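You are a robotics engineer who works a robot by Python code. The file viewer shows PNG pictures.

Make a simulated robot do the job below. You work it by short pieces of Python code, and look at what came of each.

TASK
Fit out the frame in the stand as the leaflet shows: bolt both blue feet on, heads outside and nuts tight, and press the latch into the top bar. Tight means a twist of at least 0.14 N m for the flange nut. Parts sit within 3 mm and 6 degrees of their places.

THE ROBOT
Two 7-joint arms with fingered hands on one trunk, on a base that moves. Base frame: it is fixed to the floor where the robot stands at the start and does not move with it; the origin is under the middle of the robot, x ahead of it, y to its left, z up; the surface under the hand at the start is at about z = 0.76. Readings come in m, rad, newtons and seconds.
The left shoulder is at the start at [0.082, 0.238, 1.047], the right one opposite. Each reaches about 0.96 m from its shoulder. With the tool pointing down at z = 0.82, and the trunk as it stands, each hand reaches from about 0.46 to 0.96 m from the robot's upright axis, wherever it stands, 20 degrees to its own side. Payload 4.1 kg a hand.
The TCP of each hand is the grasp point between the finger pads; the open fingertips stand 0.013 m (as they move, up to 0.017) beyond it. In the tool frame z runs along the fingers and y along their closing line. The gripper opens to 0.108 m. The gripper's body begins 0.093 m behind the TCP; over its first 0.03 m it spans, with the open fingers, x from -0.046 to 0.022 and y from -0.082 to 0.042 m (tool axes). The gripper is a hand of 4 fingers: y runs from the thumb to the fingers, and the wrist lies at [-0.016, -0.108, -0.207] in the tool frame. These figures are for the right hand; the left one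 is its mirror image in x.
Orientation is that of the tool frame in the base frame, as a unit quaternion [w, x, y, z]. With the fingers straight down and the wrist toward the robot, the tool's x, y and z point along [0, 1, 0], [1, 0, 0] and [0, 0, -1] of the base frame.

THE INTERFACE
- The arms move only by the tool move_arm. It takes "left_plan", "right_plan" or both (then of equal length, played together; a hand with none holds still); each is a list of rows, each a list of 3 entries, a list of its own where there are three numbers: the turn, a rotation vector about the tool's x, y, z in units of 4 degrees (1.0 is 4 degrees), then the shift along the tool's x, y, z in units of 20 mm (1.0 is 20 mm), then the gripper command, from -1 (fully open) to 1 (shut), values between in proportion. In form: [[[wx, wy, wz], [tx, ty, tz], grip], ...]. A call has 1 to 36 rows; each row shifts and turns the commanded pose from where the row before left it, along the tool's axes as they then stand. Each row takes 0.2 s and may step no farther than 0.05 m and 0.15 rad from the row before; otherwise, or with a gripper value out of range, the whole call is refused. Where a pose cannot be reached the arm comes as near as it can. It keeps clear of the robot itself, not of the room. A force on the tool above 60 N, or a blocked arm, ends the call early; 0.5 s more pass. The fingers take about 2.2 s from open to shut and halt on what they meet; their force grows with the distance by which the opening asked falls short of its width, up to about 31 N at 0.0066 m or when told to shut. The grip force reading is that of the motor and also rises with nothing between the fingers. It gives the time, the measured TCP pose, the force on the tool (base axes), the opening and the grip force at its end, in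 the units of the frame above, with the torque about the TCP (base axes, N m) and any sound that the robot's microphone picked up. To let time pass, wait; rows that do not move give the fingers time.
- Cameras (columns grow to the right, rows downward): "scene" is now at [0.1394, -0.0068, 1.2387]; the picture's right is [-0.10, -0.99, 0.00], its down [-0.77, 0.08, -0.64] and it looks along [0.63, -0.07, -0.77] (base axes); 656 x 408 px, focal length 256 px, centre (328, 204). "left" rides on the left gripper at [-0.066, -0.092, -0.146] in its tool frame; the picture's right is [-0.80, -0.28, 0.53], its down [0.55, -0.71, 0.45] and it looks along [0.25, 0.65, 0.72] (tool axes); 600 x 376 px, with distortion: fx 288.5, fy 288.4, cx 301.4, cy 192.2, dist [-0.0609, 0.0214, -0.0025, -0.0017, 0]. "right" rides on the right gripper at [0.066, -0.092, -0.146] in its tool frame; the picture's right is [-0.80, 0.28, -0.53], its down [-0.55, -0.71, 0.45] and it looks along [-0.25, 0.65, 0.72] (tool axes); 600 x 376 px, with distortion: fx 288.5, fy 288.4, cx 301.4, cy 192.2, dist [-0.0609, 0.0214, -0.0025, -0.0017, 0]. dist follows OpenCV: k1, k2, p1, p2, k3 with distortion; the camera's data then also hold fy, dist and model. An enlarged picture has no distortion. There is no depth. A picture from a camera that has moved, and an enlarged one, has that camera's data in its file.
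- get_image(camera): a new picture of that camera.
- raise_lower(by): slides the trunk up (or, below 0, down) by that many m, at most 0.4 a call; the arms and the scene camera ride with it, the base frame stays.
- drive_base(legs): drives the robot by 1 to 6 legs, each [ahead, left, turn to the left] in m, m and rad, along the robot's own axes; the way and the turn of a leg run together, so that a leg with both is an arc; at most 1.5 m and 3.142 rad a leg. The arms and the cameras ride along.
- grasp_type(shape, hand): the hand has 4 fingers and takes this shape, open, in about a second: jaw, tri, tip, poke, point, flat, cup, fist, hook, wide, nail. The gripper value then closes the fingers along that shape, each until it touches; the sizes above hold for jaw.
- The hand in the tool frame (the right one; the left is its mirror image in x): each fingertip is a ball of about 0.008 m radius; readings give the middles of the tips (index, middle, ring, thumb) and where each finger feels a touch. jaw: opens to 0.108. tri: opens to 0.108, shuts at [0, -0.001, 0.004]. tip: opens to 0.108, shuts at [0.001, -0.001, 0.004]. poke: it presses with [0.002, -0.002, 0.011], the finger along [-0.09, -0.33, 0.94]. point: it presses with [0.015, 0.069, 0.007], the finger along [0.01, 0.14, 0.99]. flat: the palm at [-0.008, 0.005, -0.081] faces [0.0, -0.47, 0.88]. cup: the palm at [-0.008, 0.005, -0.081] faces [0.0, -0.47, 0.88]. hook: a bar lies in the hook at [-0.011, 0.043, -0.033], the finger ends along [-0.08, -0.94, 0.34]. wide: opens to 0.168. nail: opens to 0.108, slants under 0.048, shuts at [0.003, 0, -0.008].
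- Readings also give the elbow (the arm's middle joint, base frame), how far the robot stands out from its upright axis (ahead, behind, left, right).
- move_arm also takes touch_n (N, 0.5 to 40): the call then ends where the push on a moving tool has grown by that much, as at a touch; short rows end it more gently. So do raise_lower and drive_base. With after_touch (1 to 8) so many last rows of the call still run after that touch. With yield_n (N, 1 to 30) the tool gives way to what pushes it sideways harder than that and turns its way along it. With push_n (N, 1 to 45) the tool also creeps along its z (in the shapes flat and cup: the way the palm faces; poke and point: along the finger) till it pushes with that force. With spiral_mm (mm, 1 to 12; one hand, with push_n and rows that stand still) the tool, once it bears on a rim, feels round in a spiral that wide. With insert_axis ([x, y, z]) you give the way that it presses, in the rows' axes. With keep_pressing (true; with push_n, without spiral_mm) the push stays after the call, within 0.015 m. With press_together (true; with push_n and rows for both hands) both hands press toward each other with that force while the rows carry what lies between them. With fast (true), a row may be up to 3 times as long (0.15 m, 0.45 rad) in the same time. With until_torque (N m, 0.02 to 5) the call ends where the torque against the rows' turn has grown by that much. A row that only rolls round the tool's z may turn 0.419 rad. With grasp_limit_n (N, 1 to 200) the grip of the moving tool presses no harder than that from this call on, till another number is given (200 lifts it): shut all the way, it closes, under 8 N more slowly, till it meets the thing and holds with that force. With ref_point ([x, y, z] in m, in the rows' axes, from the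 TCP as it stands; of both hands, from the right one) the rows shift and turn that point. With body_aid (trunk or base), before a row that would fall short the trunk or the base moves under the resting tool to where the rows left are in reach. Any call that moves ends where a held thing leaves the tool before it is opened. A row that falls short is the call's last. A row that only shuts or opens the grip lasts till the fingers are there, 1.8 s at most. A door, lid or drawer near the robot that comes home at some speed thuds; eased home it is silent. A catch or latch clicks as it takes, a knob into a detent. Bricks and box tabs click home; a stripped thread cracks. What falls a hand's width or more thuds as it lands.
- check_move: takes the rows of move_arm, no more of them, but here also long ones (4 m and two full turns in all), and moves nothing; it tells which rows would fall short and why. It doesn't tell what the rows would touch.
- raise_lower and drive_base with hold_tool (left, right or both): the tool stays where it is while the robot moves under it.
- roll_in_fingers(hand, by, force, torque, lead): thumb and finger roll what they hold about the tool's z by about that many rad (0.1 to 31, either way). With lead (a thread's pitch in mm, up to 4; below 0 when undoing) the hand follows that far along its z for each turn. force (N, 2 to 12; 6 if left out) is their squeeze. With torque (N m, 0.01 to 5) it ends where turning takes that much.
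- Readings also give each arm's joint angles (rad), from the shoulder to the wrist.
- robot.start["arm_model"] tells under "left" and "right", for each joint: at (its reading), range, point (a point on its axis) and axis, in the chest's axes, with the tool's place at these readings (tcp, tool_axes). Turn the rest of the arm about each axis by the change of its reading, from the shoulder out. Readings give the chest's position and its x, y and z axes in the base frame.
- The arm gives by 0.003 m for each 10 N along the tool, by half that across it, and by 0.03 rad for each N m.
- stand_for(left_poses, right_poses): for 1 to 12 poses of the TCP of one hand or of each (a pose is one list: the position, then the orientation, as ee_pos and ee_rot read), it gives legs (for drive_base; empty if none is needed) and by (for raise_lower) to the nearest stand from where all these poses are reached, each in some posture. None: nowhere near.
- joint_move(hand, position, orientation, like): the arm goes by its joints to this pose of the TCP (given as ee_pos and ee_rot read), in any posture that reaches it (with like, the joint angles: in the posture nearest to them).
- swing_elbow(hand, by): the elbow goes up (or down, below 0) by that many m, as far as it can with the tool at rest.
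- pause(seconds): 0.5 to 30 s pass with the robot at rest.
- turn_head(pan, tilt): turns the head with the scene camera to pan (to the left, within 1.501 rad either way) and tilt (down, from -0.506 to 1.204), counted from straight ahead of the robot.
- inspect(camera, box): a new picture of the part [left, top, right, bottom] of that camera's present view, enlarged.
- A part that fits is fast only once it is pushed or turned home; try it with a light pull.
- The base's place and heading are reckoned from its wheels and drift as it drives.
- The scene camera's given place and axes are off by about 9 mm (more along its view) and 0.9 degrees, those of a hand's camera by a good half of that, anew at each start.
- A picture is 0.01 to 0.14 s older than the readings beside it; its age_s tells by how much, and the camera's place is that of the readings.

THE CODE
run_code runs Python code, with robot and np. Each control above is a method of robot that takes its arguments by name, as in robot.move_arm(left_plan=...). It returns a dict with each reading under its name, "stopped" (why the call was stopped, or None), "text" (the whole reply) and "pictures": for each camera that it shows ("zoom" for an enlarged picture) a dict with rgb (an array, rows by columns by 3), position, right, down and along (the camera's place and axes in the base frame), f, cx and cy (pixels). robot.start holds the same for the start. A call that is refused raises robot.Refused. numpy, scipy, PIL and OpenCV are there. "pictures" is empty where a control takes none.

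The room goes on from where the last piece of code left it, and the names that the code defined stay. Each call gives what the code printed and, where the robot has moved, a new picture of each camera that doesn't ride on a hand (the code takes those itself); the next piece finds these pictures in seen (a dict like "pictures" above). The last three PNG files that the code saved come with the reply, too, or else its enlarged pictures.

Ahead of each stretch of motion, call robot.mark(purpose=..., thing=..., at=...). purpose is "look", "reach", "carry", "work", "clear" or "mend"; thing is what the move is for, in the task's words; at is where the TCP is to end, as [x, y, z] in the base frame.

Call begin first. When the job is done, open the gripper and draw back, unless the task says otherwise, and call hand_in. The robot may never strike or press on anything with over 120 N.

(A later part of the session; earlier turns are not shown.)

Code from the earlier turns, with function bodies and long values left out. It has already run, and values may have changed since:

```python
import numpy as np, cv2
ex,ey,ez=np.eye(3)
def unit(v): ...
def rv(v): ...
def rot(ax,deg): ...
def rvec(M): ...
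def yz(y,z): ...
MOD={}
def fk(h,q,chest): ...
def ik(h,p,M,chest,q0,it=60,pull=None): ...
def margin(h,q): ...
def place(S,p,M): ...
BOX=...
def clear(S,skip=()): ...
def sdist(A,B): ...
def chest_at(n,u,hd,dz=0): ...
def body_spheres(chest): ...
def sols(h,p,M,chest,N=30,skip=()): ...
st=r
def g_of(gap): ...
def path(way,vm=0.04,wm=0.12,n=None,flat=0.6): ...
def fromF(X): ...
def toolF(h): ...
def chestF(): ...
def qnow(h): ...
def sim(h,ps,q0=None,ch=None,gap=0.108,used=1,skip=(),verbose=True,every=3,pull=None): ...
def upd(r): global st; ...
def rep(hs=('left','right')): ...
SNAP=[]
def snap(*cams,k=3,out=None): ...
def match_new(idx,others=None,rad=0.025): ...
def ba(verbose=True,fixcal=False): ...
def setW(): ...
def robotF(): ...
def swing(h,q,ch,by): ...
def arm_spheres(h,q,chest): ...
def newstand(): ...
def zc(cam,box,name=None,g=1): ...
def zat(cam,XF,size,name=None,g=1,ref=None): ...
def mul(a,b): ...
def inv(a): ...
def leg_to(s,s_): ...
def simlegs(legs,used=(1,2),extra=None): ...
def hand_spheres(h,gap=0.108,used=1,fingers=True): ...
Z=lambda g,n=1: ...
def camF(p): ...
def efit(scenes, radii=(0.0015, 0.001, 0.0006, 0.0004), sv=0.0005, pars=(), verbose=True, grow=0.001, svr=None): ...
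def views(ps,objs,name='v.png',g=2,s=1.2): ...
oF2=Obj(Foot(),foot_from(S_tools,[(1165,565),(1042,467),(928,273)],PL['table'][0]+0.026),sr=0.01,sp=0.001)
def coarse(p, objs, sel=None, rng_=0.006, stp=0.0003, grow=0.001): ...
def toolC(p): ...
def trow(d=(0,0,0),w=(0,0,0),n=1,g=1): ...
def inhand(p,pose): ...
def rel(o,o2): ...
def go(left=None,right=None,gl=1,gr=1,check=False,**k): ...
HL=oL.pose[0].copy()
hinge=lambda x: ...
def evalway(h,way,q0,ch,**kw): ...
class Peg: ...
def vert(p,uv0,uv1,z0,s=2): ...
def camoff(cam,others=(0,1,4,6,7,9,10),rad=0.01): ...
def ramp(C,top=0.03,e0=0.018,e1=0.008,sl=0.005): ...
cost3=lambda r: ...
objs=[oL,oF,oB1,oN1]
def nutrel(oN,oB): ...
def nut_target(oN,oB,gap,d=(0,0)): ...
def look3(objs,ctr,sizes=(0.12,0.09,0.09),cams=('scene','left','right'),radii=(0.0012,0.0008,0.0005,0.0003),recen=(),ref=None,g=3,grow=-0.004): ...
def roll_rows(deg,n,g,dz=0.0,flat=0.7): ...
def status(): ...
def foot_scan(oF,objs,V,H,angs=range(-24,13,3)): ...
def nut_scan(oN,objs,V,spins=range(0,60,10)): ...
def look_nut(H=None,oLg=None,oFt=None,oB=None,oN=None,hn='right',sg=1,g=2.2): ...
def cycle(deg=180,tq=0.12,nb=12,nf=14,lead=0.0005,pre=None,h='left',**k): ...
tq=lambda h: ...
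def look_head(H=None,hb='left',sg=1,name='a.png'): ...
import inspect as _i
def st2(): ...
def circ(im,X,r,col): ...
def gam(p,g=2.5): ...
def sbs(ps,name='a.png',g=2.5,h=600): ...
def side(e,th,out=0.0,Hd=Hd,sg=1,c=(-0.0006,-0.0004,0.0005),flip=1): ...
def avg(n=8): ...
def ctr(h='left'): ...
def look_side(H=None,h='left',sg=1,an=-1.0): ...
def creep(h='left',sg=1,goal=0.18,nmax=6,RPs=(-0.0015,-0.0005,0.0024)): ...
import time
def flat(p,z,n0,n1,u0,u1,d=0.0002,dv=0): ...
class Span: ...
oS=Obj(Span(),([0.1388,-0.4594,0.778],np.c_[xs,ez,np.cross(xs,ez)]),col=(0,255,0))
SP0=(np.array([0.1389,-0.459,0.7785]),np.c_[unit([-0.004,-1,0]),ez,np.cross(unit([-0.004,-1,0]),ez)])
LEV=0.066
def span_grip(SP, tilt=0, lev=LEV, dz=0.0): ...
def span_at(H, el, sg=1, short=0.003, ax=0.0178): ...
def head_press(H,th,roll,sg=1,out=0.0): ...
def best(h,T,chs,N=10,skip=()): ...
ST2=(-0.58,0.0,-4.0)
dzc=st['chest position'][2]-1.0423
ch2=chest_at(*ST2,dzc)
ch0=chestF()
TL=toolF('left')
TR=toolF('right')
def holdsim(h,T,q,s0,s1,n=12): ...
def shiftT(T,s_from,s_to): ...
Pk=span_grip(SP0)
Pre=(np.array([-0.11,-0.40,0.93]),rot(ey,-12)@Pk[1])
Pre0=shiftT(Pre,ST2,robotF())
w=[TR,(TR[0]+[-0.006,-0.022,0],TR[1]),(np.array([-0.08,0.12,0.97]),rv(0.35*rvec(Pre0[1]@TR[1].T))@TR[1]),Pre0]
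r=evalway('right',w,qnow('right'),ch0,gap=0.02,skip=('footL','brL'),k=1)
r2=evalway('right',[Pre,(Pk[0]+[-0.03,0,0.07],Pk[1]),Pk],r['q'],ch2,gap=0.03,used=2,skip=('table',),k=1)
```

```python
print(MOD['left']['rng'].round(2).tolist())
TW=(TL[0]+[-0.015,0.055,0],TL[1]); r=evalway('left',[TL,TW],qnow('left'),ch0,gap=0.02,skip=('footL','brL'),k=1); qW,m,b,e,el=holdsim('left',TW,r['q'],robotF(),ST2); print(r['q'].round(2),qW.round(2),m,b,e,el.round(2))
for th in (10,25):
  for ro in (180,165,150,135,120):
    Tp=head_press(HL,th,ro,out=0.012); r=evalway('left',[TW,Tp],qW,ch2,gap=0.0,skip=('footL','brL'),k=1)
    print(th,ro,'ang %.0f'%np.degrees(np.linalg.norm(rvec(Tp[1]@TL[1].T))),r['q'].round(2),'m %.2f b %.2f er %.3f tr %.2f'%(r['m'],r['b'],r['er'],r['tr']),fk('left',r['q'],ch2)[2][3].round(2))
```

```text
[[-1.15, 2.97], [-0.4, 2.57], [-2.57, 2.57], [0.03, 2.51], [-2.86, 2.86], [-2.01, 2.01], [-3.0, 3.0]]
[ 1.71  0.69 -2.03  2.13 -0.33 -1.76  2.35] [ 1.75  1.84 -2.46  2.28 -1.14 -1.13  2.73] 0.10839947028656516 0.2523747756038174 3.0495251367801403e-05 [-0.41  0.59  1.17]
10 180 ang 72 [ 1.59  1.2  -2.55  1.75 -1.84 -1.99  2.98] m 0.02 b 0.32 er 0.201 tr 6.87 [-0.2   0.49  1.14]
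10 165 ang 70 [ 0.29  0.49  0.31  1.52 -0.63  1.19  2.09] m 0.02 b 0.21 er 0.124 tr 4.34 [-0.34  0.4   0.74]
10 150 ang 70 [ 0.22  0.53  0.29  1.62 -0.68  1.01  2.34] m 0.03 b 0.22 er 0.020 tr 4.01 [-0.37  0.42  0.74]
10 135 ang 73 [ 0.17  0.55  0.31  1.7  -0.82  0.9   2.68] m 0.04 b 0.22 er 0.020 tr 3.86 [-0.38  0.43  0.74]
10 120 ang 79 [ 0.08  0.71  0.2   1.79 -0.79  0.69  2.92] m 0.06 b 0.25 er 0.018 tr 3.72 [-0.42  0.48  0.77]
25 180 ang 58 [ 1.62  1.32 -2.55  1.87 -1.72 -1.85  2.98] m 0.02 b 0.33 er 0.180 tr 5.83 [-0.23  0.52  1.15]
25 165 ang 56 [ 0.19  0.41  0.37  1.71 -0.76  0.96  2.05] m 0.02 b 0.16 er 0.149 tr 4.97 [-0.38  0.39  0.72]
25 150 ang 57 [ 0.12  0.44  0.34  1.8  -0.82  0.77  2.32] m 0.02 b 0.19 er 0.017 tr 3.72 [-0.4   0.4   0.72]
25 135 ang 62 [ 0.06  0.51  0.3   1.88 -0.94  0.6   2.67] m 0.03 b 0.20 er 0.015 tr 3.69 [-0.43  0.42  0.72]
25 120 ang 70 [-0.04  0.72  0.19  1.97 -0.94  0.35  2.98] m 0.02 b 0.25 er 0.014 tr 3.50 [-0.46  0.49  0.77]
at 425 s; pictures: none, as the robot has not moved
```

```python
r=evalway('left',[TL,TW],qnow('left'),ch0,gap=0.02,skip=('footL','brL'),k=1); qa=r['q']
for by in (-0.2,-0.3,-0.36):
    qb=swing('left',qa,ch0,by); qW,m,b,e,el=holdsim('left',TW,qb,robotF(),ST2); print(by,qb.round(2),fk('left',qb,ch0)[2][3].round(2),qW.round(2),round(m,2),round(b,2),el.round(2))
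    for th,ro in ((10,160),(10,145),(20,160)):
        Tp=head_press(HL,th,ro,out=0.012); r=evalway('left',[TW,Tp],qW,ch2,gap=0.0,skip=('footL','brL'),k=1)
        print('   ',th,ro,r['q'].round(2),'m %.2f b %.2f er %.3f tr %.2f'%(r['m'],r['b'],r['er'],r['tr']),fk('left',r['q'],ch2)[2][3].round(2))
for tilt,pn in ((-35,-0.10),(-45,-0.10)):
    Pre=(np.array([pn,-0.42,0.93]),rot(ey,tilt)@Pk[1]); Pre0=shiftT(Pre,ST2,robotF())
    w=[TR,(TR[0]+[-0.006,-0.022,0],TR[1]),(np.array([-0.07,0.12,0.97]),rv(0.4*rvec(Pre0[1]@TR[1].T))@TR[1]),Pre0]
    r=evalway('right',w,qnow('right'),ch0,gap=0.02,skip=('footL','brL'),k=1); print(tilt,{k:np.round(v,3) for k,v in r.items() if k!='C'})
    r2=evalway('right',[Pre,(Pk[0]+[-0.02,0,0.07],rot(ey,-5)@Pk[1]),Pk],r['q'],ch2,gap=0.03,used=2,skip=('table',),k=1); print({k:np.round(v,3) for k,v in r2.items()},fk('right',r2['q'],ch2)[2][3],clear(arm_spheres('right',r2['q'],ch2)))
```

```text
-0.2 [ 1.13  0.66 -1.36  2.07 -0.62 -1.5   1.75] [-0.23  0.72  0.95] [ 0.63  1.86 -1.25  2.3  -1.08 -1.07  2.68] 0.14 0.25 [-0.43  0.6   1.15]
    10 160 [ 0.27  0.49  0.31  1.56 -0.66  1.14  2.18] m 0.07 b 0.21 er 0.012 tr 2.97 [-0.35  0.41  0.74]
    10 145 [ 0.19  0.56  0.26  1.66 -0.67  0.94  2.41] m 0.03 b 0.22 er 0.001 tr 2.95 [-0.38  0.43  0.74]
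    20 160 [ 0.2   0.44  0.35  1.68 -0.74  0.98  2.15] m 0.08 b 0.20 er 0.005 tr 2.85 [-0.37  0.4   0.72]
-0.3 [ 0.86  0.5  -1.05  2.04 -0.73 -1.3   1.46] [-0.27  0.7   0.85] [-0.24  1.53 -0.16  2.26 -1.01 -0.77  2.39] 0.14 0.25 [-0.47  0.62  1.03]
    10 160 [ 0.27  0.5   0.3   1.56 -0.65  1.13  2.17] m 0.05 b 0.21 er 0.005 tr 1.96 [-0.35  0.41  0.74]
    10 145 [ 0.2   0.53  0.29  1.65 -0.72  0.97  2.45] m 0.12 b 0.22 er 0.000 tr 1.94 [-0.37  0.42  0.74]
    20 160 [ 0.2   0.44  0.35  1.68 -0.73  0.98  2.15] m 0.08 b 0.20 er 0.004 tr 1.81 [-0.37  0.4   0.72]
-0.36 [ 0.7   0.34 -0.87  2.03 -0.78 -1.15  1.25] [-0.31  0.66  0.79] [-0.18  1.01  0.01  2.33 -0.6  -0.48  1.6 ] 0.13 0.24 [-0.49  0.56  0.85]
    10 160 [ 0.17  0.81 -0.04  1.65 -0.13  0.95  1.78] m 0.24 b 0.27 er 0.000 tr 1.43 [-0.38  0.5   0.8 ]
    10 145 [ 0.09  0.9  -0.07  1.77 -0.04  0.74  1.91] m 0.22 b 0.28 er 0.000 tr 1.22 [-0.41  0.53  0.81]
    20 160 [ 0.09  0.74  0.04  1.77 -0.2   0.76  1.73] m 0.24 b 0.26 er 0.000 tr 1.25 [-0.41  0.49  0.77]
-35 {'q': array([ 0.682, -0.01 ,  0.778,  2.493,  0.361, -1.987, -0.42 ]), 'm': np.float64(0.02), 'ca': np.float64(0.167), 'ch': np.float64(0.02), 'b': np.float64(0.159), 'er': np.float64(0.04), 'tr': np.float64(3.287), 'T': np.float64(19.938), 'co': np.int64(9), 'L': np.float64(0.318)}
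{'q': array([ 0.833,  0.057,  0.449,  1.489, -0.033, -1.643, -0.276]), 'm': np.float64(0.028), 'ca': np.float64(0.022), 'ch': np.float64(0.035), 'C': array([0.132, 0.12 , 0.09 , 0.055, 0.037, 0.035, 0.036, 0.053]), 'b': np.float64(0.16), 'er': np.float64(0.0), 'tr': np.float64(1.104), 'T': np.float64(7.695), 'co': np.int64(9), 'L': np.float64(0.308)} [-0.2135 -0.2559  0.8126] (0.029, 'brR')
-45 {'q': array([ 2.096,  0.464,  2.374,  2.422, -0.684, -1.987, -2.534]), 'm': np.float64(0.02), 'ca': np.float64(0.157), 'ch': np.float64(0.02), 'b': np.float64(0.131), 'er': np.float64(0.019), 'tr': np.float64(5.401), 'T': np.float64(20.467), 'co': np.int64(9), 'L': np.float64(0.318)}
{'q': array([ 1.916,  0.11 ,  2.539,  1.288, -1.334, -0.787, -1.295]), 'm': np.float64(0.023), 'ca': np.float64(-0.002), 'ch': np.float64(0.035), 'C': array([0.134, 0.12 , 0.096, 0.058, 0.037, 0.035, 0.036, 0.053]), 'b': np.float64(0.122), 'er': np.float64(0.0), 'tr': np.float64(1.597), 'T': np.float64(7.695), 'co': np.int64(9), 'L': np.float64(0.308)} [-0.1345 -0.1789  1.1609] (-0.002, 'legR')
at 425 s; pictures: none, as the robot has not moved
```

```python
ST2=(-0.59,0.0,-3.0); ch2=chest_at(*ST2,dzc); S0=robotF()
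def comb(w1,w2):
    r1=evalway('right',w1,qnow('right'),ch0,gap=0.025,skip=('footL','brL'),k=1.5)
    P=shiftT(w1[-1],S0,ST2); r2=evalway('right',[P]+w2,r1['q'],ch2,gap=0.03,used=2,skip=('table',),k=1.5)
    S=np.vstack([arm_spheres('right',r1['q'],ch0),place(hand_spheres('right',0.03,2),*w1[-1])]); nmax=(S[:,0]+S[:,3]).max()
    c=(r1['L']+r2['L'])*6+(r1['T']+r2['T'])*0.05+(r1['tr']+r2['tr'])*0.2+10*hinge(0.15-min(r1['m'],r2['m']))+60*hinge(0.045-min(r1['ca'],r2['ca']))+60*hinge(0.035-min(r1['C'][2:].min(),r2['C'].min()))+30*hinge(0.09-min(r1['b'],r2['b']))+300*(r1['er']+r2['er'])+100*hinge(nmax+0.055)
    return c,r1,r2,nmax
Pre0=(np.array([-0.09,-0.08,0.90]),rot(ey,-10)@Pk[1])
w1=[TR,(TR[0]+[-0.006,-0.022,0],TR[1]),(np.array([-0.05,0.10,0.96]),rv(0.4*rvec(Pre0[1]@TR[1].T))@TR[1]),Pre0]; w2=[(Pk[0]+[-0.01,0,0.06],Pk[1]),Pk]
bc=comb(w1,w2); rs=np.random.RandomState(0); t0=time.time(); it=0
while time.time()-t0<50:
    w=list(w1); sc=rs.choice([0.3,1,2]); it+=1
    for j in rs.choice([2,3],rs.randint(1,3),replace=False): w[j]=(w[j][0]+rs.randn(3)*0.015*sc,rv(rs.randn(3)*0.13*sc)@w[j][1])
    c=comb(w,w2)
    if c[0]<bc[0]: bc,w1=c,w
print(it,bc[0],bc[3]); 
for r in bc[1:3]: print({k:np.round(v,3).tolist() for k,v in r.items() if k!='C'})
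for T in w1: print(T[0].round(3),T[1][:,1].round(2),T[1][:,2].round(2))
```

```text
703 4.881133186799368 -0.05487169496152283
{'q': [0.086, 1.198, -0.266, 2.361, 0.347, -0.907, 1.268], 'm': 0.153, 'ca': 0.156, 'ch': 0.024, 'b': 0.222, 'er': 0.0, 'tr': 1.629, 'T': 18.159, 'co': 9, 'L': 0.294}
{'q': [0.887, 1.045, -0.872, 1.642, 0.9, -1.085, 0.753], 'm': 0.396, 'ca': 0.046, 'ch': 0.034, 'b': 0.356, 'er': 0.0, 'tr': 0.999, 'T': 5.543, 'co': 9, 'L': 0.222}
[-0.006  0.231  0.991] [ 0.24  0.03 -0.97] [0.5  0.85 0.15]
[-0.012  0.209  0.991] [ 0.24  0.03 -0.97] [0.5  0.85 0.15]
[-0.011  0.104  0.943] [ 0.59 -0.74 -0.34] [ 0.49  0.66 -0.57]
[-0.085 -0.003  0.857] [ 0.9  -0.13  0.42] [ 0.44  0.25 -0.86]
at 425 s; pictures: none, as the robot has not moved
```

```python
AR0=(TR[0]+[0.002,0.011,0],TR[1]); psR=path([AR0,TR]+w1[1:],vm=0.035,wm=0.135); n=len(psR)
AL0=(TL[0]+[-0.004,0,0.001],TL[1]); psL=[AL0]*2+path([AL0,TW],n=8); psL+=[psL[-1]]*(n-len(psL))
print(n,[ (p[0]*1000).round(0).tolist() for p in psR[:7]])
gR=[g_of(0.0135)]*5+[g_of(0.03)]*(n-5); gL=[g_of(0.024)]*n
robot.mark(purpose='clear',thing='left bolt and nut',at=fromF(psR[-1][0]).tolist())
r=go(left=(AL0,psL),right=(AR0,psR),gl=gL,gr=gR,check=True); rep()
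p=zat('scene',HL+[0,0,-0.03],0.2,name='a.png',g=2)
```

```text
28 [[-5.0, 238.0, 991.0], [-7.0, 227.0, 991.0], [-12.0, 212.0, 991.0], [-12.0, 201.0, 990.0], [-12.0, 189.0, 989.0], [-12.0, 176.0, 987.0], [-12.0, 166.0, 984.0]]
every row is in reach
t 431.5 stopped: None []
left F [-0.0119  0.3295  0.9965] y [0.393 0.    0.92 ] z [ 0.9   -0.207 -0.384] gap 0.0254 gf 0.0 force(F) [-0.4 -0.4  0.4] tq [-0.02 -0.05 -0.03] q [ 1.72  0.68 -2.02  2.13 -0.32 -1.76  2.34] elbow [-0.2   0.68  1.14]
right F [-0.0803  0.0028  0.8629] y [ 0.898 -0.115  0.426] z [ 0.441  0.251 -0.862] gap 0.0329 gf 0.1 force(F) [ 0.6 -0.4  0.5] tq [0.02 0.01 0.  ] q [ 0.11  1.24 -0.3   2.35  0.34 -0.87  1.31] elbow [-0.54 -0.25  0.92]
at 431 s; pictures: scene, a.png
```

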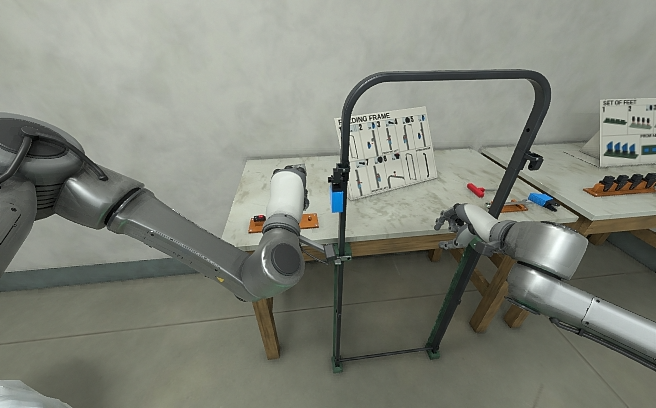

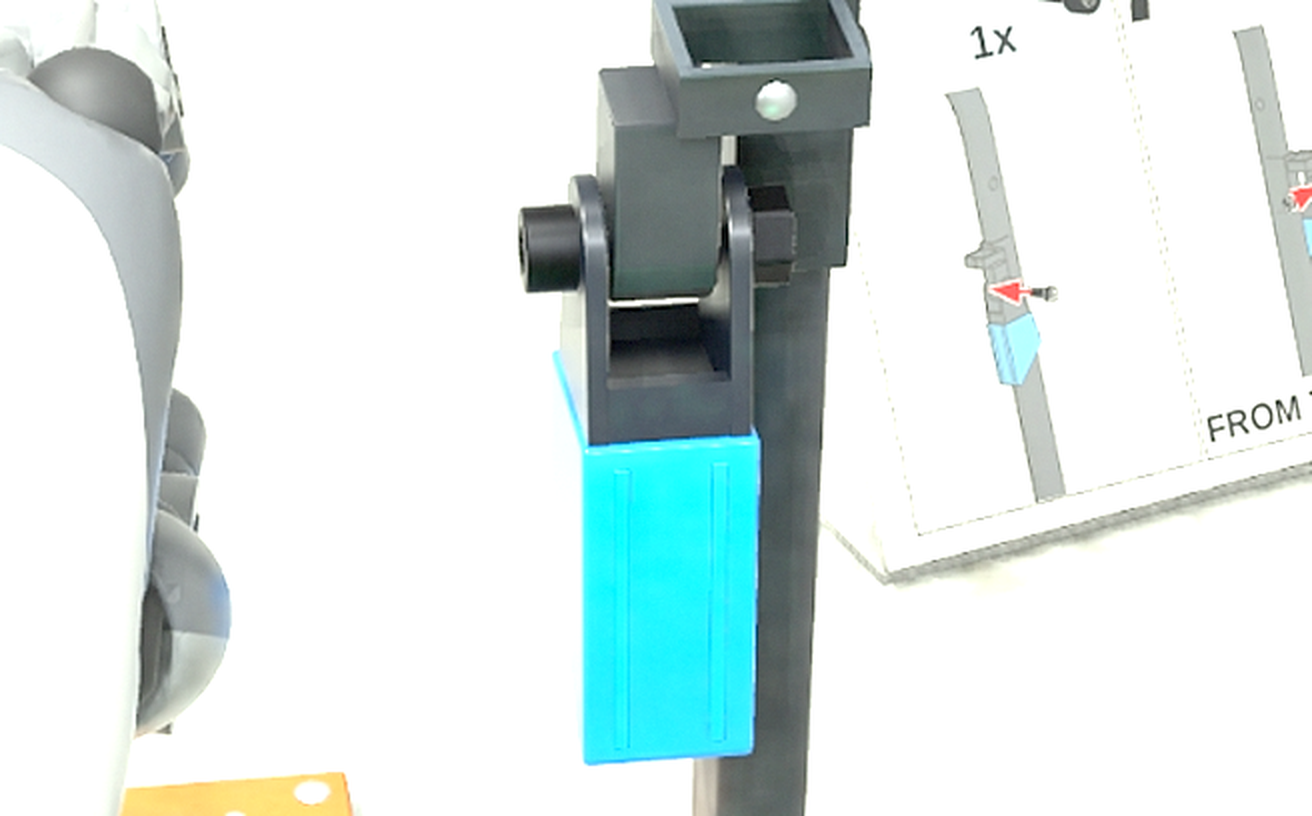

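```python
def look_free(H=None,sg=1,cams=('scene','left','right'),an=2.0,spins=range(0,60,10),name='a.png',nut=True,show=True):
    H=HL if H is None else H; oLg,oFt,oB,oN=objs
    oFt.pose=(oLg.pose[0]+[0,0,-0.002],rot(ey,an)); oB.pose=(oLg.pose[0]+[0,0.0124*sg,-0.0015],np.diag([1,sg,sg*1.0])); 
    V=[zat(c,H,0.09) for c in cams]; Vw=[zat(c,H+[0,0,-0.03],0.22) for c in cams]
    for p,q in zip(V,Vw):
        p['sv']=q['sv']=0.001 if p['cam']=='scene' else 0.002; p['dv0'],sc=coarse(p,objs,[oLg],rng_=0.005); q['dv0']=p['dv0']
    if nut:
        oN.pose=(oLg.pose[0]+[0,-0.0124*sg,-0.0015],np.diag([1,-sg,-sg*1.0])); nut_scan(oN,objs,[p for p in V if (camF(p)['position']-H)[1]*sg<0.12],spins)
    efit([(V+Vw,objs)],grow=-0.004,verbose=False)
    if show: views(V+Vw,objs,name,g=2.5,s=1.0)
    print('foot',rel(oFt,oLg),'head',((oB.pose[0]-oLg.pose[0])*1000).round(2),'nut',((oN.pose[0]-oLg.pose[0])*1000).round(2),'corner elev',(np.degrees(np.arctan2(oN.pose[1][2,0],oN.pose[1][0,0]))%60).round(1)); return V
V=look_free(cams=('scene','left'))
legs=[leg_to(robotF(),(-0.665,0.0,-3.0))]; legs.append(leg_to((-0.665,0.0,-3.0),ST2)); print(legs); simlegs(legs,used=(1,2))
```

```text
foot (array([-0.79, -0.15, -0.8 ]), array([-0.29,  2.43,  0.38])) head [-0.38 12.17 -1.29] nut [ -0.5  -12.57  -1.34] corner elev 4.3
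[[0.006009479140159136, -0.35264131901175383, -0.037272182554695485], [0.0748972151065931, 0.003925196718220791, 0.0]]
drive (-0.016, 'brL', [-0.66, 0.26, -1.4]) (0.073, 'legR', [-0.66, 0.15, -2.11]) end [-0.59 -0.   -3.  ]
at 431 s; pictures: a.png
```

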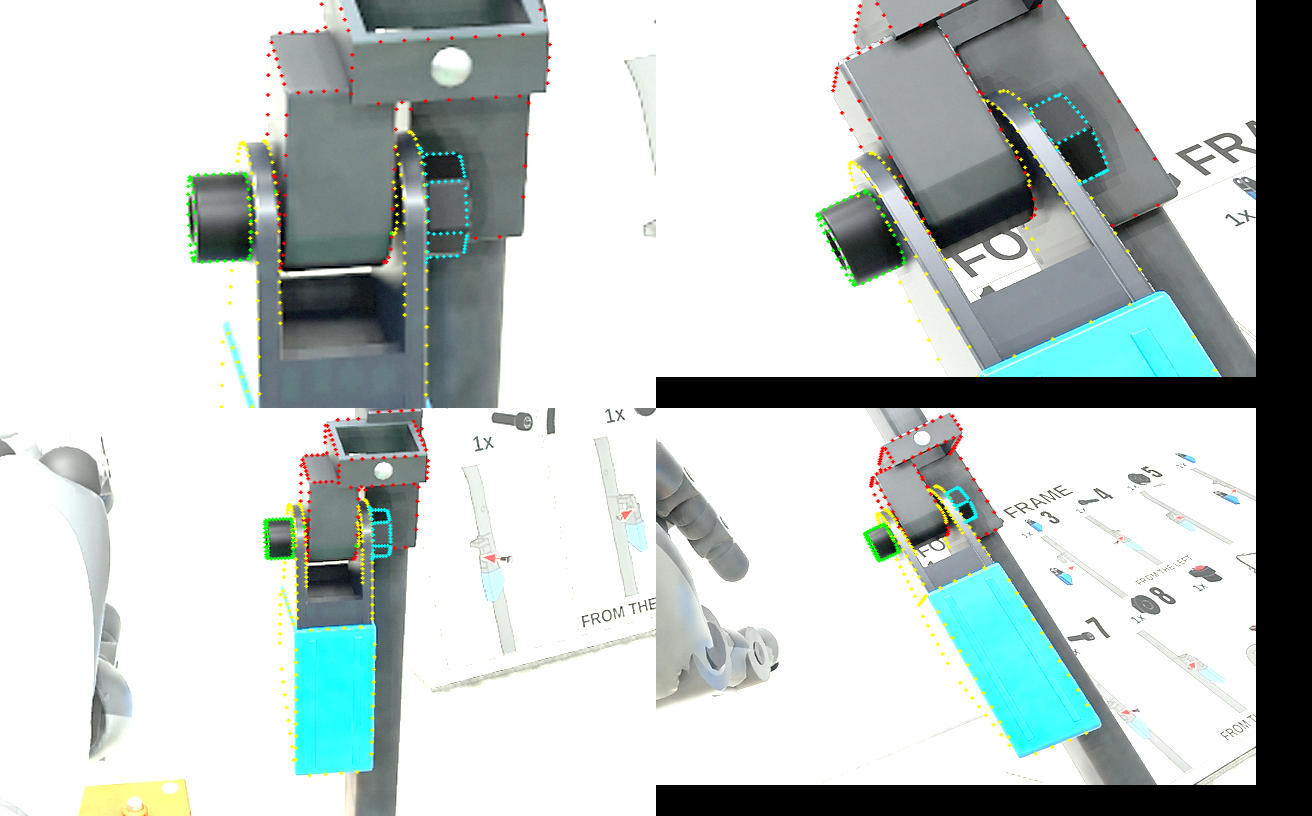

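```python
robot.mark(purpose='reach',thing='spanner',at=fromF(Pk[0]).tolist())
upd(robot.swing_elbow(hand='left',by=-0.36)); rep(('left',))
upd(robot.grasp_type(shape='tri',hand='right')); print(st['t'],st['right_finger_gap']); simlegs(legs,used=(1,2))
qW,m,b,e,el=holdsim('left',toolF('left'),qnow('left'),robotF(),(-0.665,0,-3)); print(qW.round(2),m,b,e,el)
```

```text
t 433.5 stopped: None []
left F [-0.0105  0.3296  0.9965] y [ 0.395 -0.001  0.919] z [ 0.899 -0.206 -0.387] gap 0.0254 gf 0.1 force(F) [-0.7  0.8 -0.5] tq [ 0.   -0.01  0.03] q [ 0.74  0.36 -0.91  2.03 -0.76 -1.19  1.28] elbow [-0.3   0.66  0.8 ]
434.4 0.1017
drive (-0.016, 'brL', [-0.66, 0.26, -1.4]) (0.042, 'legR', [-0.66, 0.15, -2.11]) end [-0.59 -0.   -3.  ]
[ 0.11  1.04 -0.18  2.1  -0.64 -0.45  1.69] 0.29488243673383874 0.24789522926599056 2.6475695918909623e-05 [-0.5013  0.5579  0.8571]
at 434 s; pictures: scene
```

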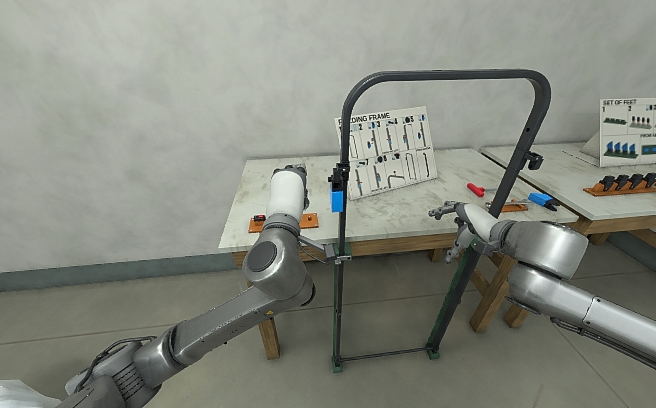

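```python
mid=(-0.677,0.0,-3.0); legs=[leg_to(robotF(),mid),leg_to(mid,ST2)]
upd(robot.drive_base(legs=legs,hold_tool='left')); print(st['stopped'],st['t']); newstand(); print(robotF()); rep()
```

```text
None 444.0
(np.float64(-0.5899601003069198), np.float64(-0.0016198698038169255), np.float64(-3.270883985924274))
t 444.0 stopped: None []
left F [-0.0089  0.3269  0.9969] y [ 0.393 -0.007  0.919] z [ 0.9   -0.202 -0.387] gap 0.0254 gf 0.0 force(F) [ 0.2 -0.4  0.1] tq [-0.02 -0.02  0.02] q [-0.12  1.04 -0.03  2.31 -0.6  -0.49  1.63] elbow [-0.49  0.56  0.85]
right F [-0.0258 -0.3772  0.8631] y [ 0.892 -0.158  0.424] z [ 0.451  0.23  -0.863] gap 0.1052 gf 0.0 force(F) [0.  0.2 0.2] tq [-0.01 -0.   -0.02] q [ 0.11  1.25 -0.3   2.35  0.34 -0.87  1.32] elbow [-0.5  -0.61  0.92]
at 444 s; pictures: scene
```

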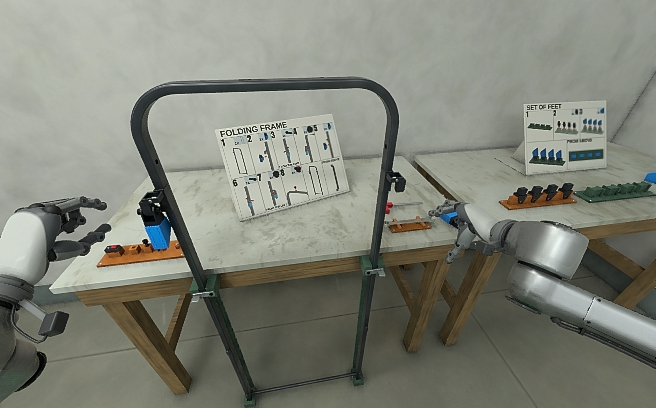

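```python
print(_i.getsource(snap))
n0=len(SNAP); snap('scene','right'); new=list(range(n0,len(SNAP))); print(new)
match_new(new,[1,2,3,4,6,7,8,9,10],rad=0.035); PW=ba(1); setW(); print(robotF()); rep()
```

```text
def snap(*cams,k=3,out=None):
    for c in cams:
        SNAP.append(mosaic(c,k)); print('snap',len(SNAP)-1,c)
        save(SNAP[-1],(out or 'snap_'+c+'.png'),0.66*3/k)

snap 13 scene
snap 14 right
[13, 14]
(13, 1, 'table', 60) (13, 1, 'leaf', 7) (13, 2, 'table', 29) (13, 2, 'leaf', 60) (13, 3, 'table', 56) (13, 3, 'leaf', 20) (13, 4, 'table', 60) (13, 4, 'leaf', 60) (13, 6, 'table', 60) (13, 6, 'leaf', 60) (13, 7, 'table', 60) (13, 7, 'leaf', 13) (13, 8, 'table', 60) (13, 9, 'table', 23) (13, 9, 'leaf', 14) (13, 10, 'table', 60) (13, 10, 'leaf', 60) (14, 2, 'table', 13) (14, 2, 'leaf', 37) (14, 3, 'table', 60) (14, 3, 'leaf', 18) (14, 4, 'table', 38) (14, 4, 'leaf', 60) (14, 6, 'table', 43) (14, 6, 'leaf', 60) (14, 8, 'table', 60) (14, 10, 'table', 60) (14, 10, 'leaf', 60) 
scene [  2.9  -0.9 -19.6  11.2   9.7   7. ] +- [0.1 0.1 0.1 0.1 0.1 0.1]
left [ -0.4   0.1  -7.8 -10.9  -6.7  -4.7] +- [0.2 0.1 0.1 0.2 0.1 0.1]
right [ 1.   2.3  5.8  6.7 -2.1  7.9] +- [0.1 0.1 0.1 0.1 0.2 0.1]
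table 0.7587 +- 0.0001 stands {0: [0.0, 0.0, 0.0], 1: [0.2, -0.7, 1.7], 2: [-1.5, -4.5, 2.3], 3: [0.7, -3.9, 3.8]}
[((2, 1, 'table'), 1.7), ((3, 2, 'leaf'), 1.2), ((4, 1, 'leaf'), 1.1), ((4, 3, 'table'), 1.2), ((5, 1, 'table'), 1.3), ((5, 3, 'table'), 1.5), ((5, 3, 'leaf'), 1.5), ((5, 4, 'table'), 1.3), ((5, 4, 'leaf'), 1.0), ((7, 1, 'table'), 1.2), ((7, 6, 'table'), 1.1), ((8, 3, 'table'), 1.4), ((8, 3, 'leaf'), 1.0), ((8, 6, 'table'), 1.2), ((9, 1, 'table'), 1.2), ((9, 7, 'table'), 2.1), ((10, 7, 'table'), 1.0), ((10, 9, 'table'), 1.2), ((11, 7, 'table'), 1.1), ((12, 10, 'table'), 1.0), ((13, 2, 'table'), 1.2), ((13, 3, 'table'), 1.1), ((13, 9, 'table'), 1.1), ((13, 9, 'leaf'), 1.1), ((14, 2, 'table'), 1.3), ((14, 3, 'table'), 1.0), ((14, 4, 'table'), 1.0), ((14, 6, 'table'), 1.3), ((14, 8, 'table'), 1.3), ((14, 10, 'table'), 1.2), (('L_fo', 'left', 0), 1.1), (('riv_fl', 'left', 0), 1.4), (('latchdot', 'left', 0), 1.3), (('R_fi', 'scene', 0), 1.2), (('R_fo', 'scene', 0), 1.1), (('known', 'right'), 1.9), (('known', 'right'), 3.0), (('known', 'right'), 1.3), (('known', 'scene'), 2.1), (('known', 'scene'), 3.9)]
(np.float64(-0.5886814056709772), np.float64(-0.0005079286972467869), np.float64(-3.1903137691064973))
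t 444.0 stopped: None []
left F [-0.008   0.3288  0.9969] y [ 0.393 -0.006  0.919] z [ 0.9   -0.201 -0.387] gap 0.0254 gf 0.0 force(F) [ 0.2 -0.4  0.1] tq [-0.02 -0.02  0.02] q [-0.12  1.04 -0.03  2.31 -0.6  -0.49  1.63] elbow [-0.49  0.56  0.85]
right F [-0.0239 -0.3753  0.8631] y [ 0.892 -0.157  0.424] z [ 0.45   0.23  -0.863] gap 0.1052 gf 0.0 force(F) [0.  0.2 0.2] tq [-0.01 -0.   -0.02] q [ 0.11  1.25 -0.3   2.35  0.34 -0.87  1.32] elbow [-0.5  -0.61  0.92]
at 444 s; pictures: snap_scene.png, snap_right.png
```

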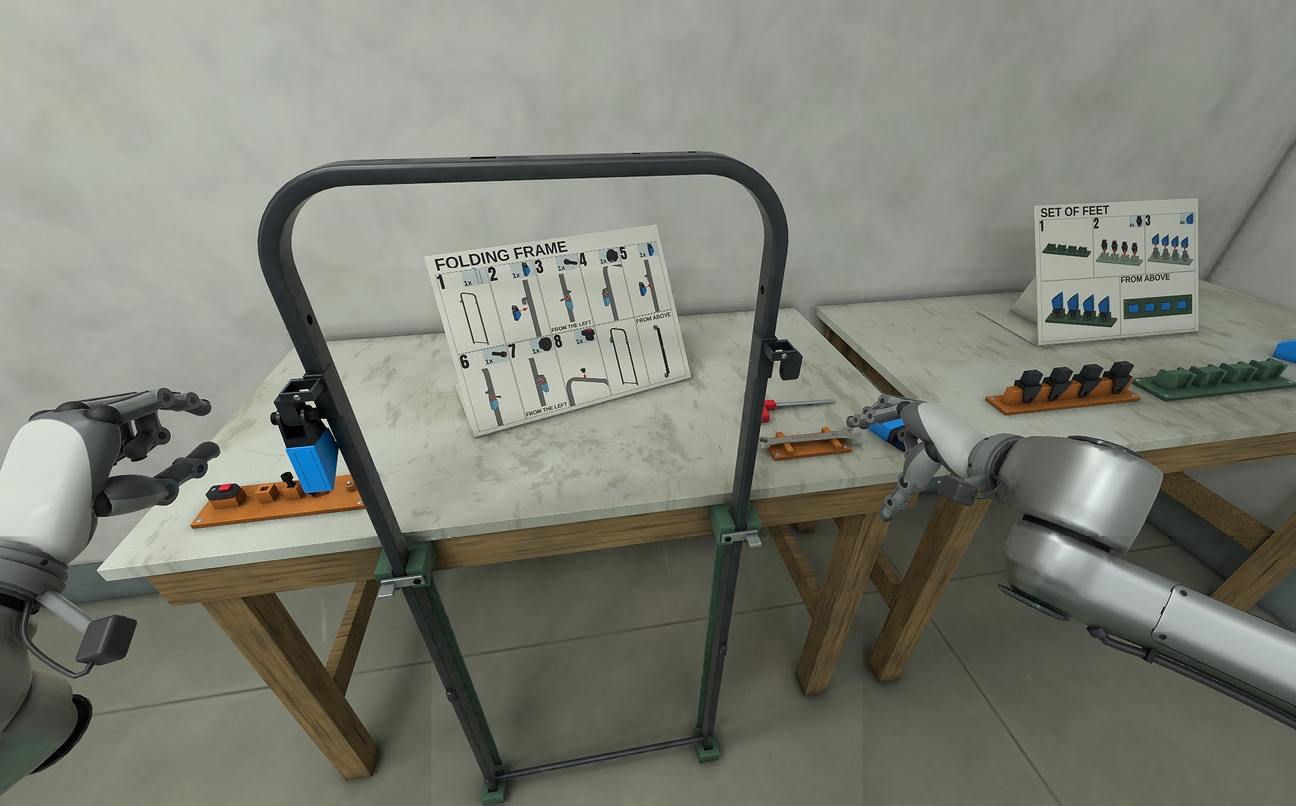

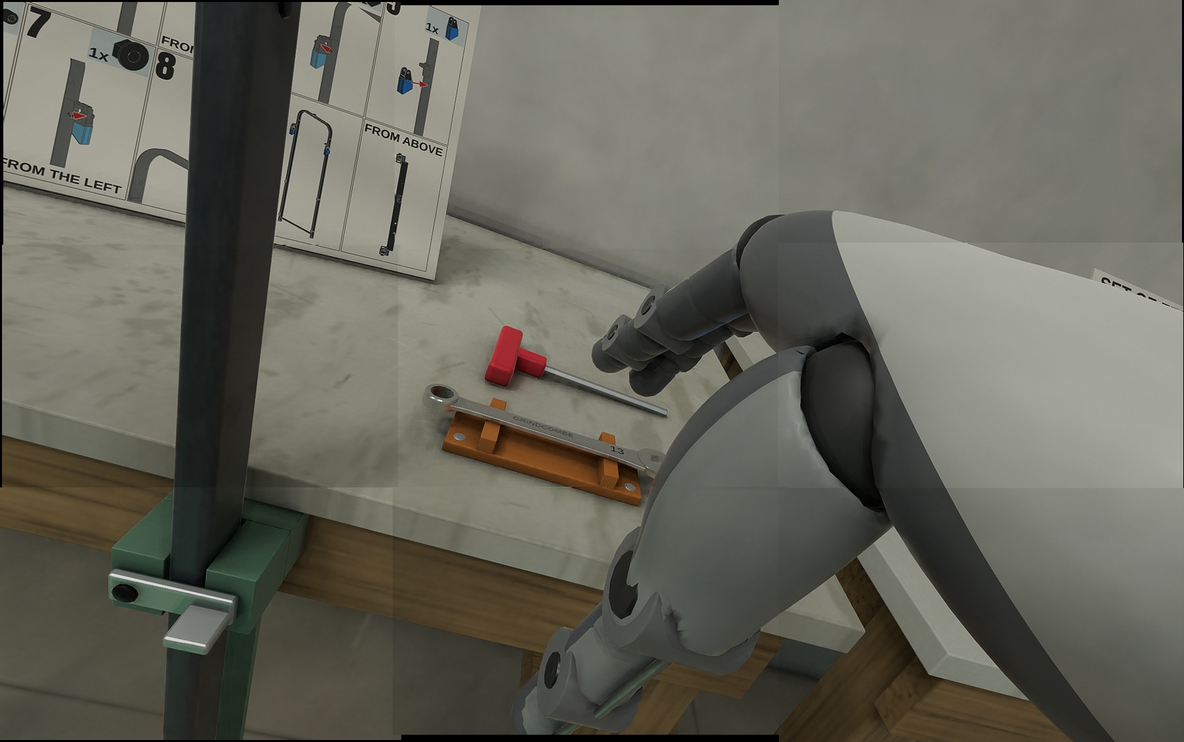

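```python
def Tnow(h):
    p=zc(h,[250,150,350,212]); return toolC(p)
T0=Tnow('right'); print(T0[0],toolF('right')[0])
Pk=span_grip(SP0); Ab=(Pk[0]+[0,0,0.022],Pk[1])
ps=path([T0,(Pk[0]+[-0.035,0,0.06],rv(0.15*rvec(T0[1]@Pk[1].T))@Pk[1]),Ab],vm=0.035); sim('right',ps,gap=0.03,used=2,skip=('table',),every=4)
gs=[g_of(0.03)]*len(ps)
r=go(right=(T0,ps),gr=gs,check=True); rep(('right',)); print(st['right_fingertips'])
def look_span(h='right',cams=None,size=0.2,pose=None):
    c=oS.pose[0]-oS.pose[1][:,0]*0.075; V=[zat(h,c,size)]+[zat(k,c,size) for k in (cams or ['scene'])]
    for p in V: p['sv']=0.002; p['dv0'],sc=coarse(p,[oS],[oS],rng_=0.006)
    efit([(V,[oS])],grow=-0.002,radii=(0.0012,0.0008,0.0005),verbose=True); views(V,[oS],'a.png',g=1.3,s=1.1)
    ih=inhand(V[0],oS.pose); print('jaw in hand',(ih[0]*1000).round(1),'\n',ih[1].round(3),'handle at TCP',((ih[0]-ih[1][:,0]*LEV)*1000).round(1)); return V,ih
oS.sp=0.001; oS.sr=0.01; V,ih=look_span()
```

```text
[-0.0252 -0.3747  0.8638] [-0.0239 -0.3753  0.8631]
0 [-0.009 -0.378  0.863] [ 0.22  1.28 -0.37  2.3   0.43 -0.89  1.28] e0.000 m0.21 (0.164, 'brR') (0.119, 'brR') b0.35 [-0.47 -0.61  0.94]
4 [ 0.109 -0.393  0.839] [ 0.86  1.15 -0.79  1.82  0.92 -1.13  0.83] e0.000 m0.69 (0.064, 'brR') (0.038, 'brR') b0.36 [-0.32 -0.56  0.98]
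6 [ 0.14  -0.393  0.803] [ 0.92  1.05 -0.85  1.65  0.93 -1.13  0.74] e0.000 m0.86 (0.046, 'brR') (0.041, 'brR') b0.36 [-0.28 -0.54  0.97]
right rows 7 min margin 0.21 arm (0.046, 'brR') hand (0.038, 'brR') err 0.0001
every row is in reach
t 445.8 stopped: None []
right F [ 0.1393 -0.3936  0.8021] y [ 1.    -0.006 -0.002] z [-0.002  0.007 -1.   ] gap 0.0318 gf 4.2 force(F) [-0.3 -0.6  0.8] tq [-0.01 -0.    0.04] q [ 0.89  1.04 -0.81  1.66  0.92 -1.15  0.73] elbow [-0.29 -0.54  0.97]
[[0.0084, 0.0224, 0.0041], [-0.0102, 0.0225, 0.0036], [-0.0268, -0.008, -0.0609], [-0.0006, -0.0226, 0.0034]]
Span pos [ 0.1389 -0.4587  0.7786] d [-0.03  0.28  0.07] rot [0.03 1.19 0.27] +- [0.12 0.33 0.12] n [91, 123]
views [[-0.67, 1.14, -0.35], [0.55, -0.02, 0.62]] {}
jaw in hand [-64.9  -1.4  23.6] 
 [[-1.     0.006 -0.005]
 [ 0.005  0.017 -1.   ]
 [-0.006 -1.    -0.017]] handle at TCP [ 1.1 -1.8 24. ]
at 446 s; pictures: scene, a.png
```

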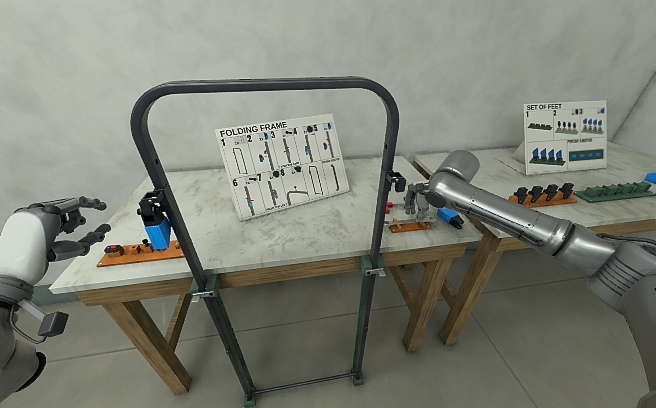

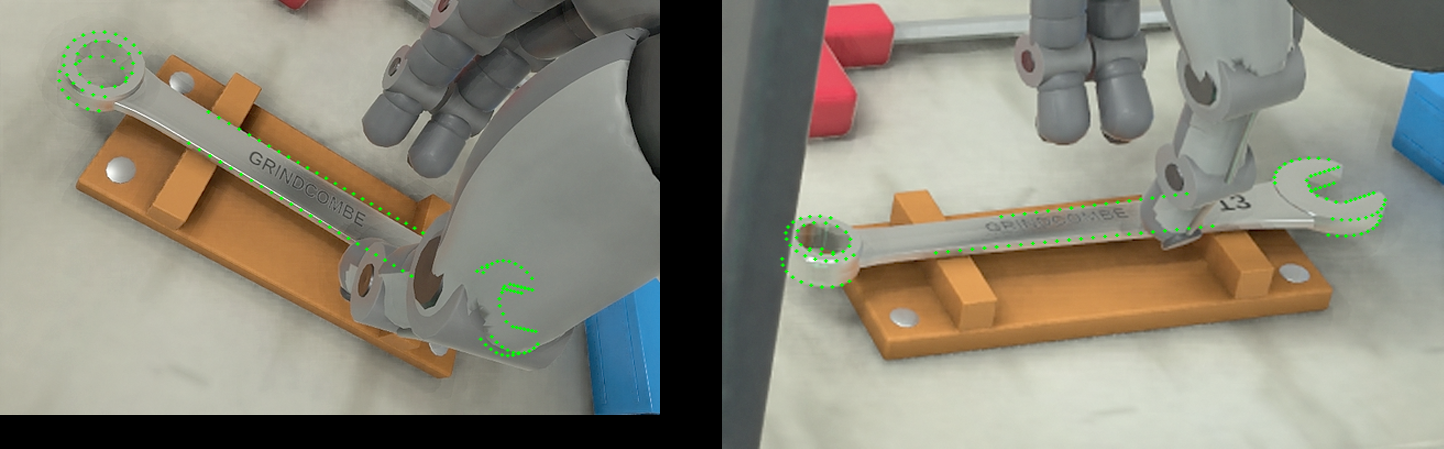

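```python
rows=trow((0.004,-0.0015,0.0135),n=2,g=g_of(0.026))+trow((0,0,0.0078),n=2,g=g_of(0.024))+Z(1,2)
upd(robot.move_arm(right_plan=rows,grasp_limit_n=10)); st2(); print(st['right_fingertips'])
t=st.get('right_touch')
if t and t[3] is not None and t[0] is not None:
    GP=toolF('right'); robot.mark(purpose='carry',thing='spanner',at=fromF(span_grip(span_at(HL,10))[0]).tolist())
    upd(robot.move_arm(right_plan=trow((0,0,-0.006),n=1,g=1)+trow((0,0,-0.024),n=2,g=1))); st2()
    oS.pose=(SP0[0]+[0,0,0.03],SP0[1]); oS.sp=0.003; oS.sr=0.08; V,ih=look_span()
```

```text
left gap 0.0254 grip 0.1 F [ 0.8 -0.4 -0.1] T [-0.012  0.007 -0.01 ] touch None
right gap 0.0075 grip 9.6 F [-1.3 -0.5 -0.3] T [0.014 0.025 0.01 ] touch [[0.0087, 0.0086, -0.0134], None, None, [0.0025, -0.0003, -0.0018]]
448.7 None []
[[0.008, 0.0051, 0.0014], [-0.01, 0.0042, 0.0015], [-0.0265, -0.0071, -0.0671], [0.0022, -0.0051, -0.0005]]
left gap 0.0254 grip 0.0 F [ 1.3 -0.6 -0.1] T [ 0.022 -0.004  0.01 ] touch None
right gap 0.0023 grip 10.0 F [-0.6 -0.1 -1. ] T [ 0.008 -0.029 -0.01 ] touch [[0.0071, 0.0034, -0.0039], None, None, [0.0008, 0.0009, -0.0028]]
449.8 None []
Span pos [ 0.1387 -0.4597  0.8104] d [-0.23 -0.68  1.92] rot [1.04 0.15 0.54] +- [0.27 0.71 0.17] n [49, 47]
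views [[-3.38, -2.39, -0.68], [3.28, 2.09, 1.53]] {}
jaw in hand [-75.9  -3.4   1.9] 
 [[-1.    -0.018 -0.009]
 [ 0.009  0.003 -1.   ]
 [ 0.018 -1.    -0.003]] handle at TCP [-9.9 -4.   0.7]
at 450 s; pictures: scene, a.png
```

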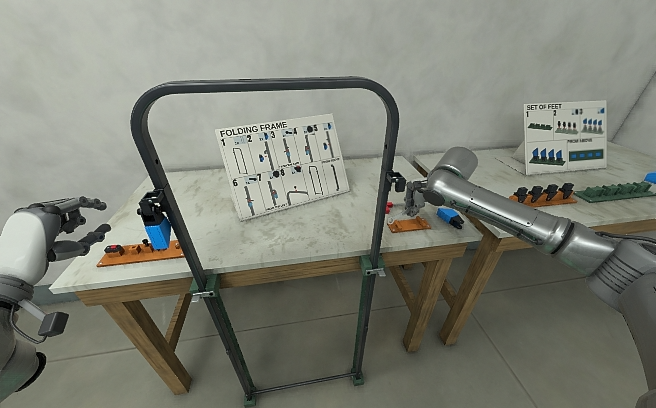

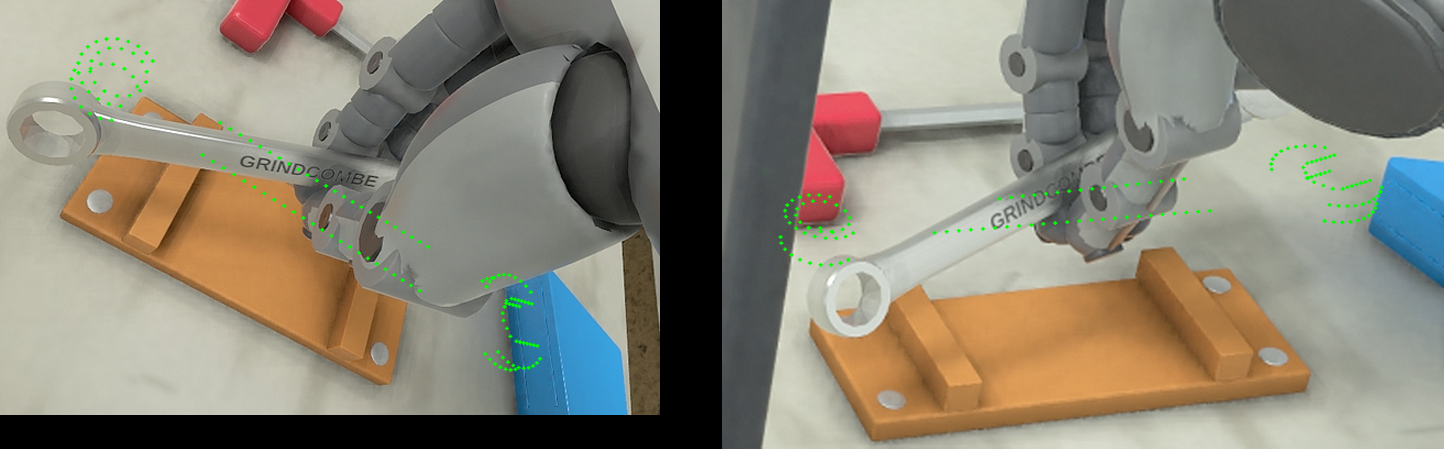

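```python
c=toolF('right')[0]
pa=zat('scene',c+[0,0.0,0.01],0.22); pb=zat('right',c+[0,0.03,0.0],0.2); pl=zat('left',c+[0,0,0.01],0.3)
sbs([pa],'a.png',1.3,816); sbs([pb],'b.png',1.3,752); sbs([pl],'c.png',1.3,752); print(st['right_fingertips'],pa['rgb'].shape,pb['rgb'].shape)
```

```text
[[0.0076, 0.0038, 0.0031], [-0.0094, 0.0042, 0.0022], [-0.0274, -0.0041, -0.0716], [0.0028, -0.003, 0.0005]] (408, 656, 3) (377, 600, 3)
at 450 s; pictures: a.png, b.png, c.png
```

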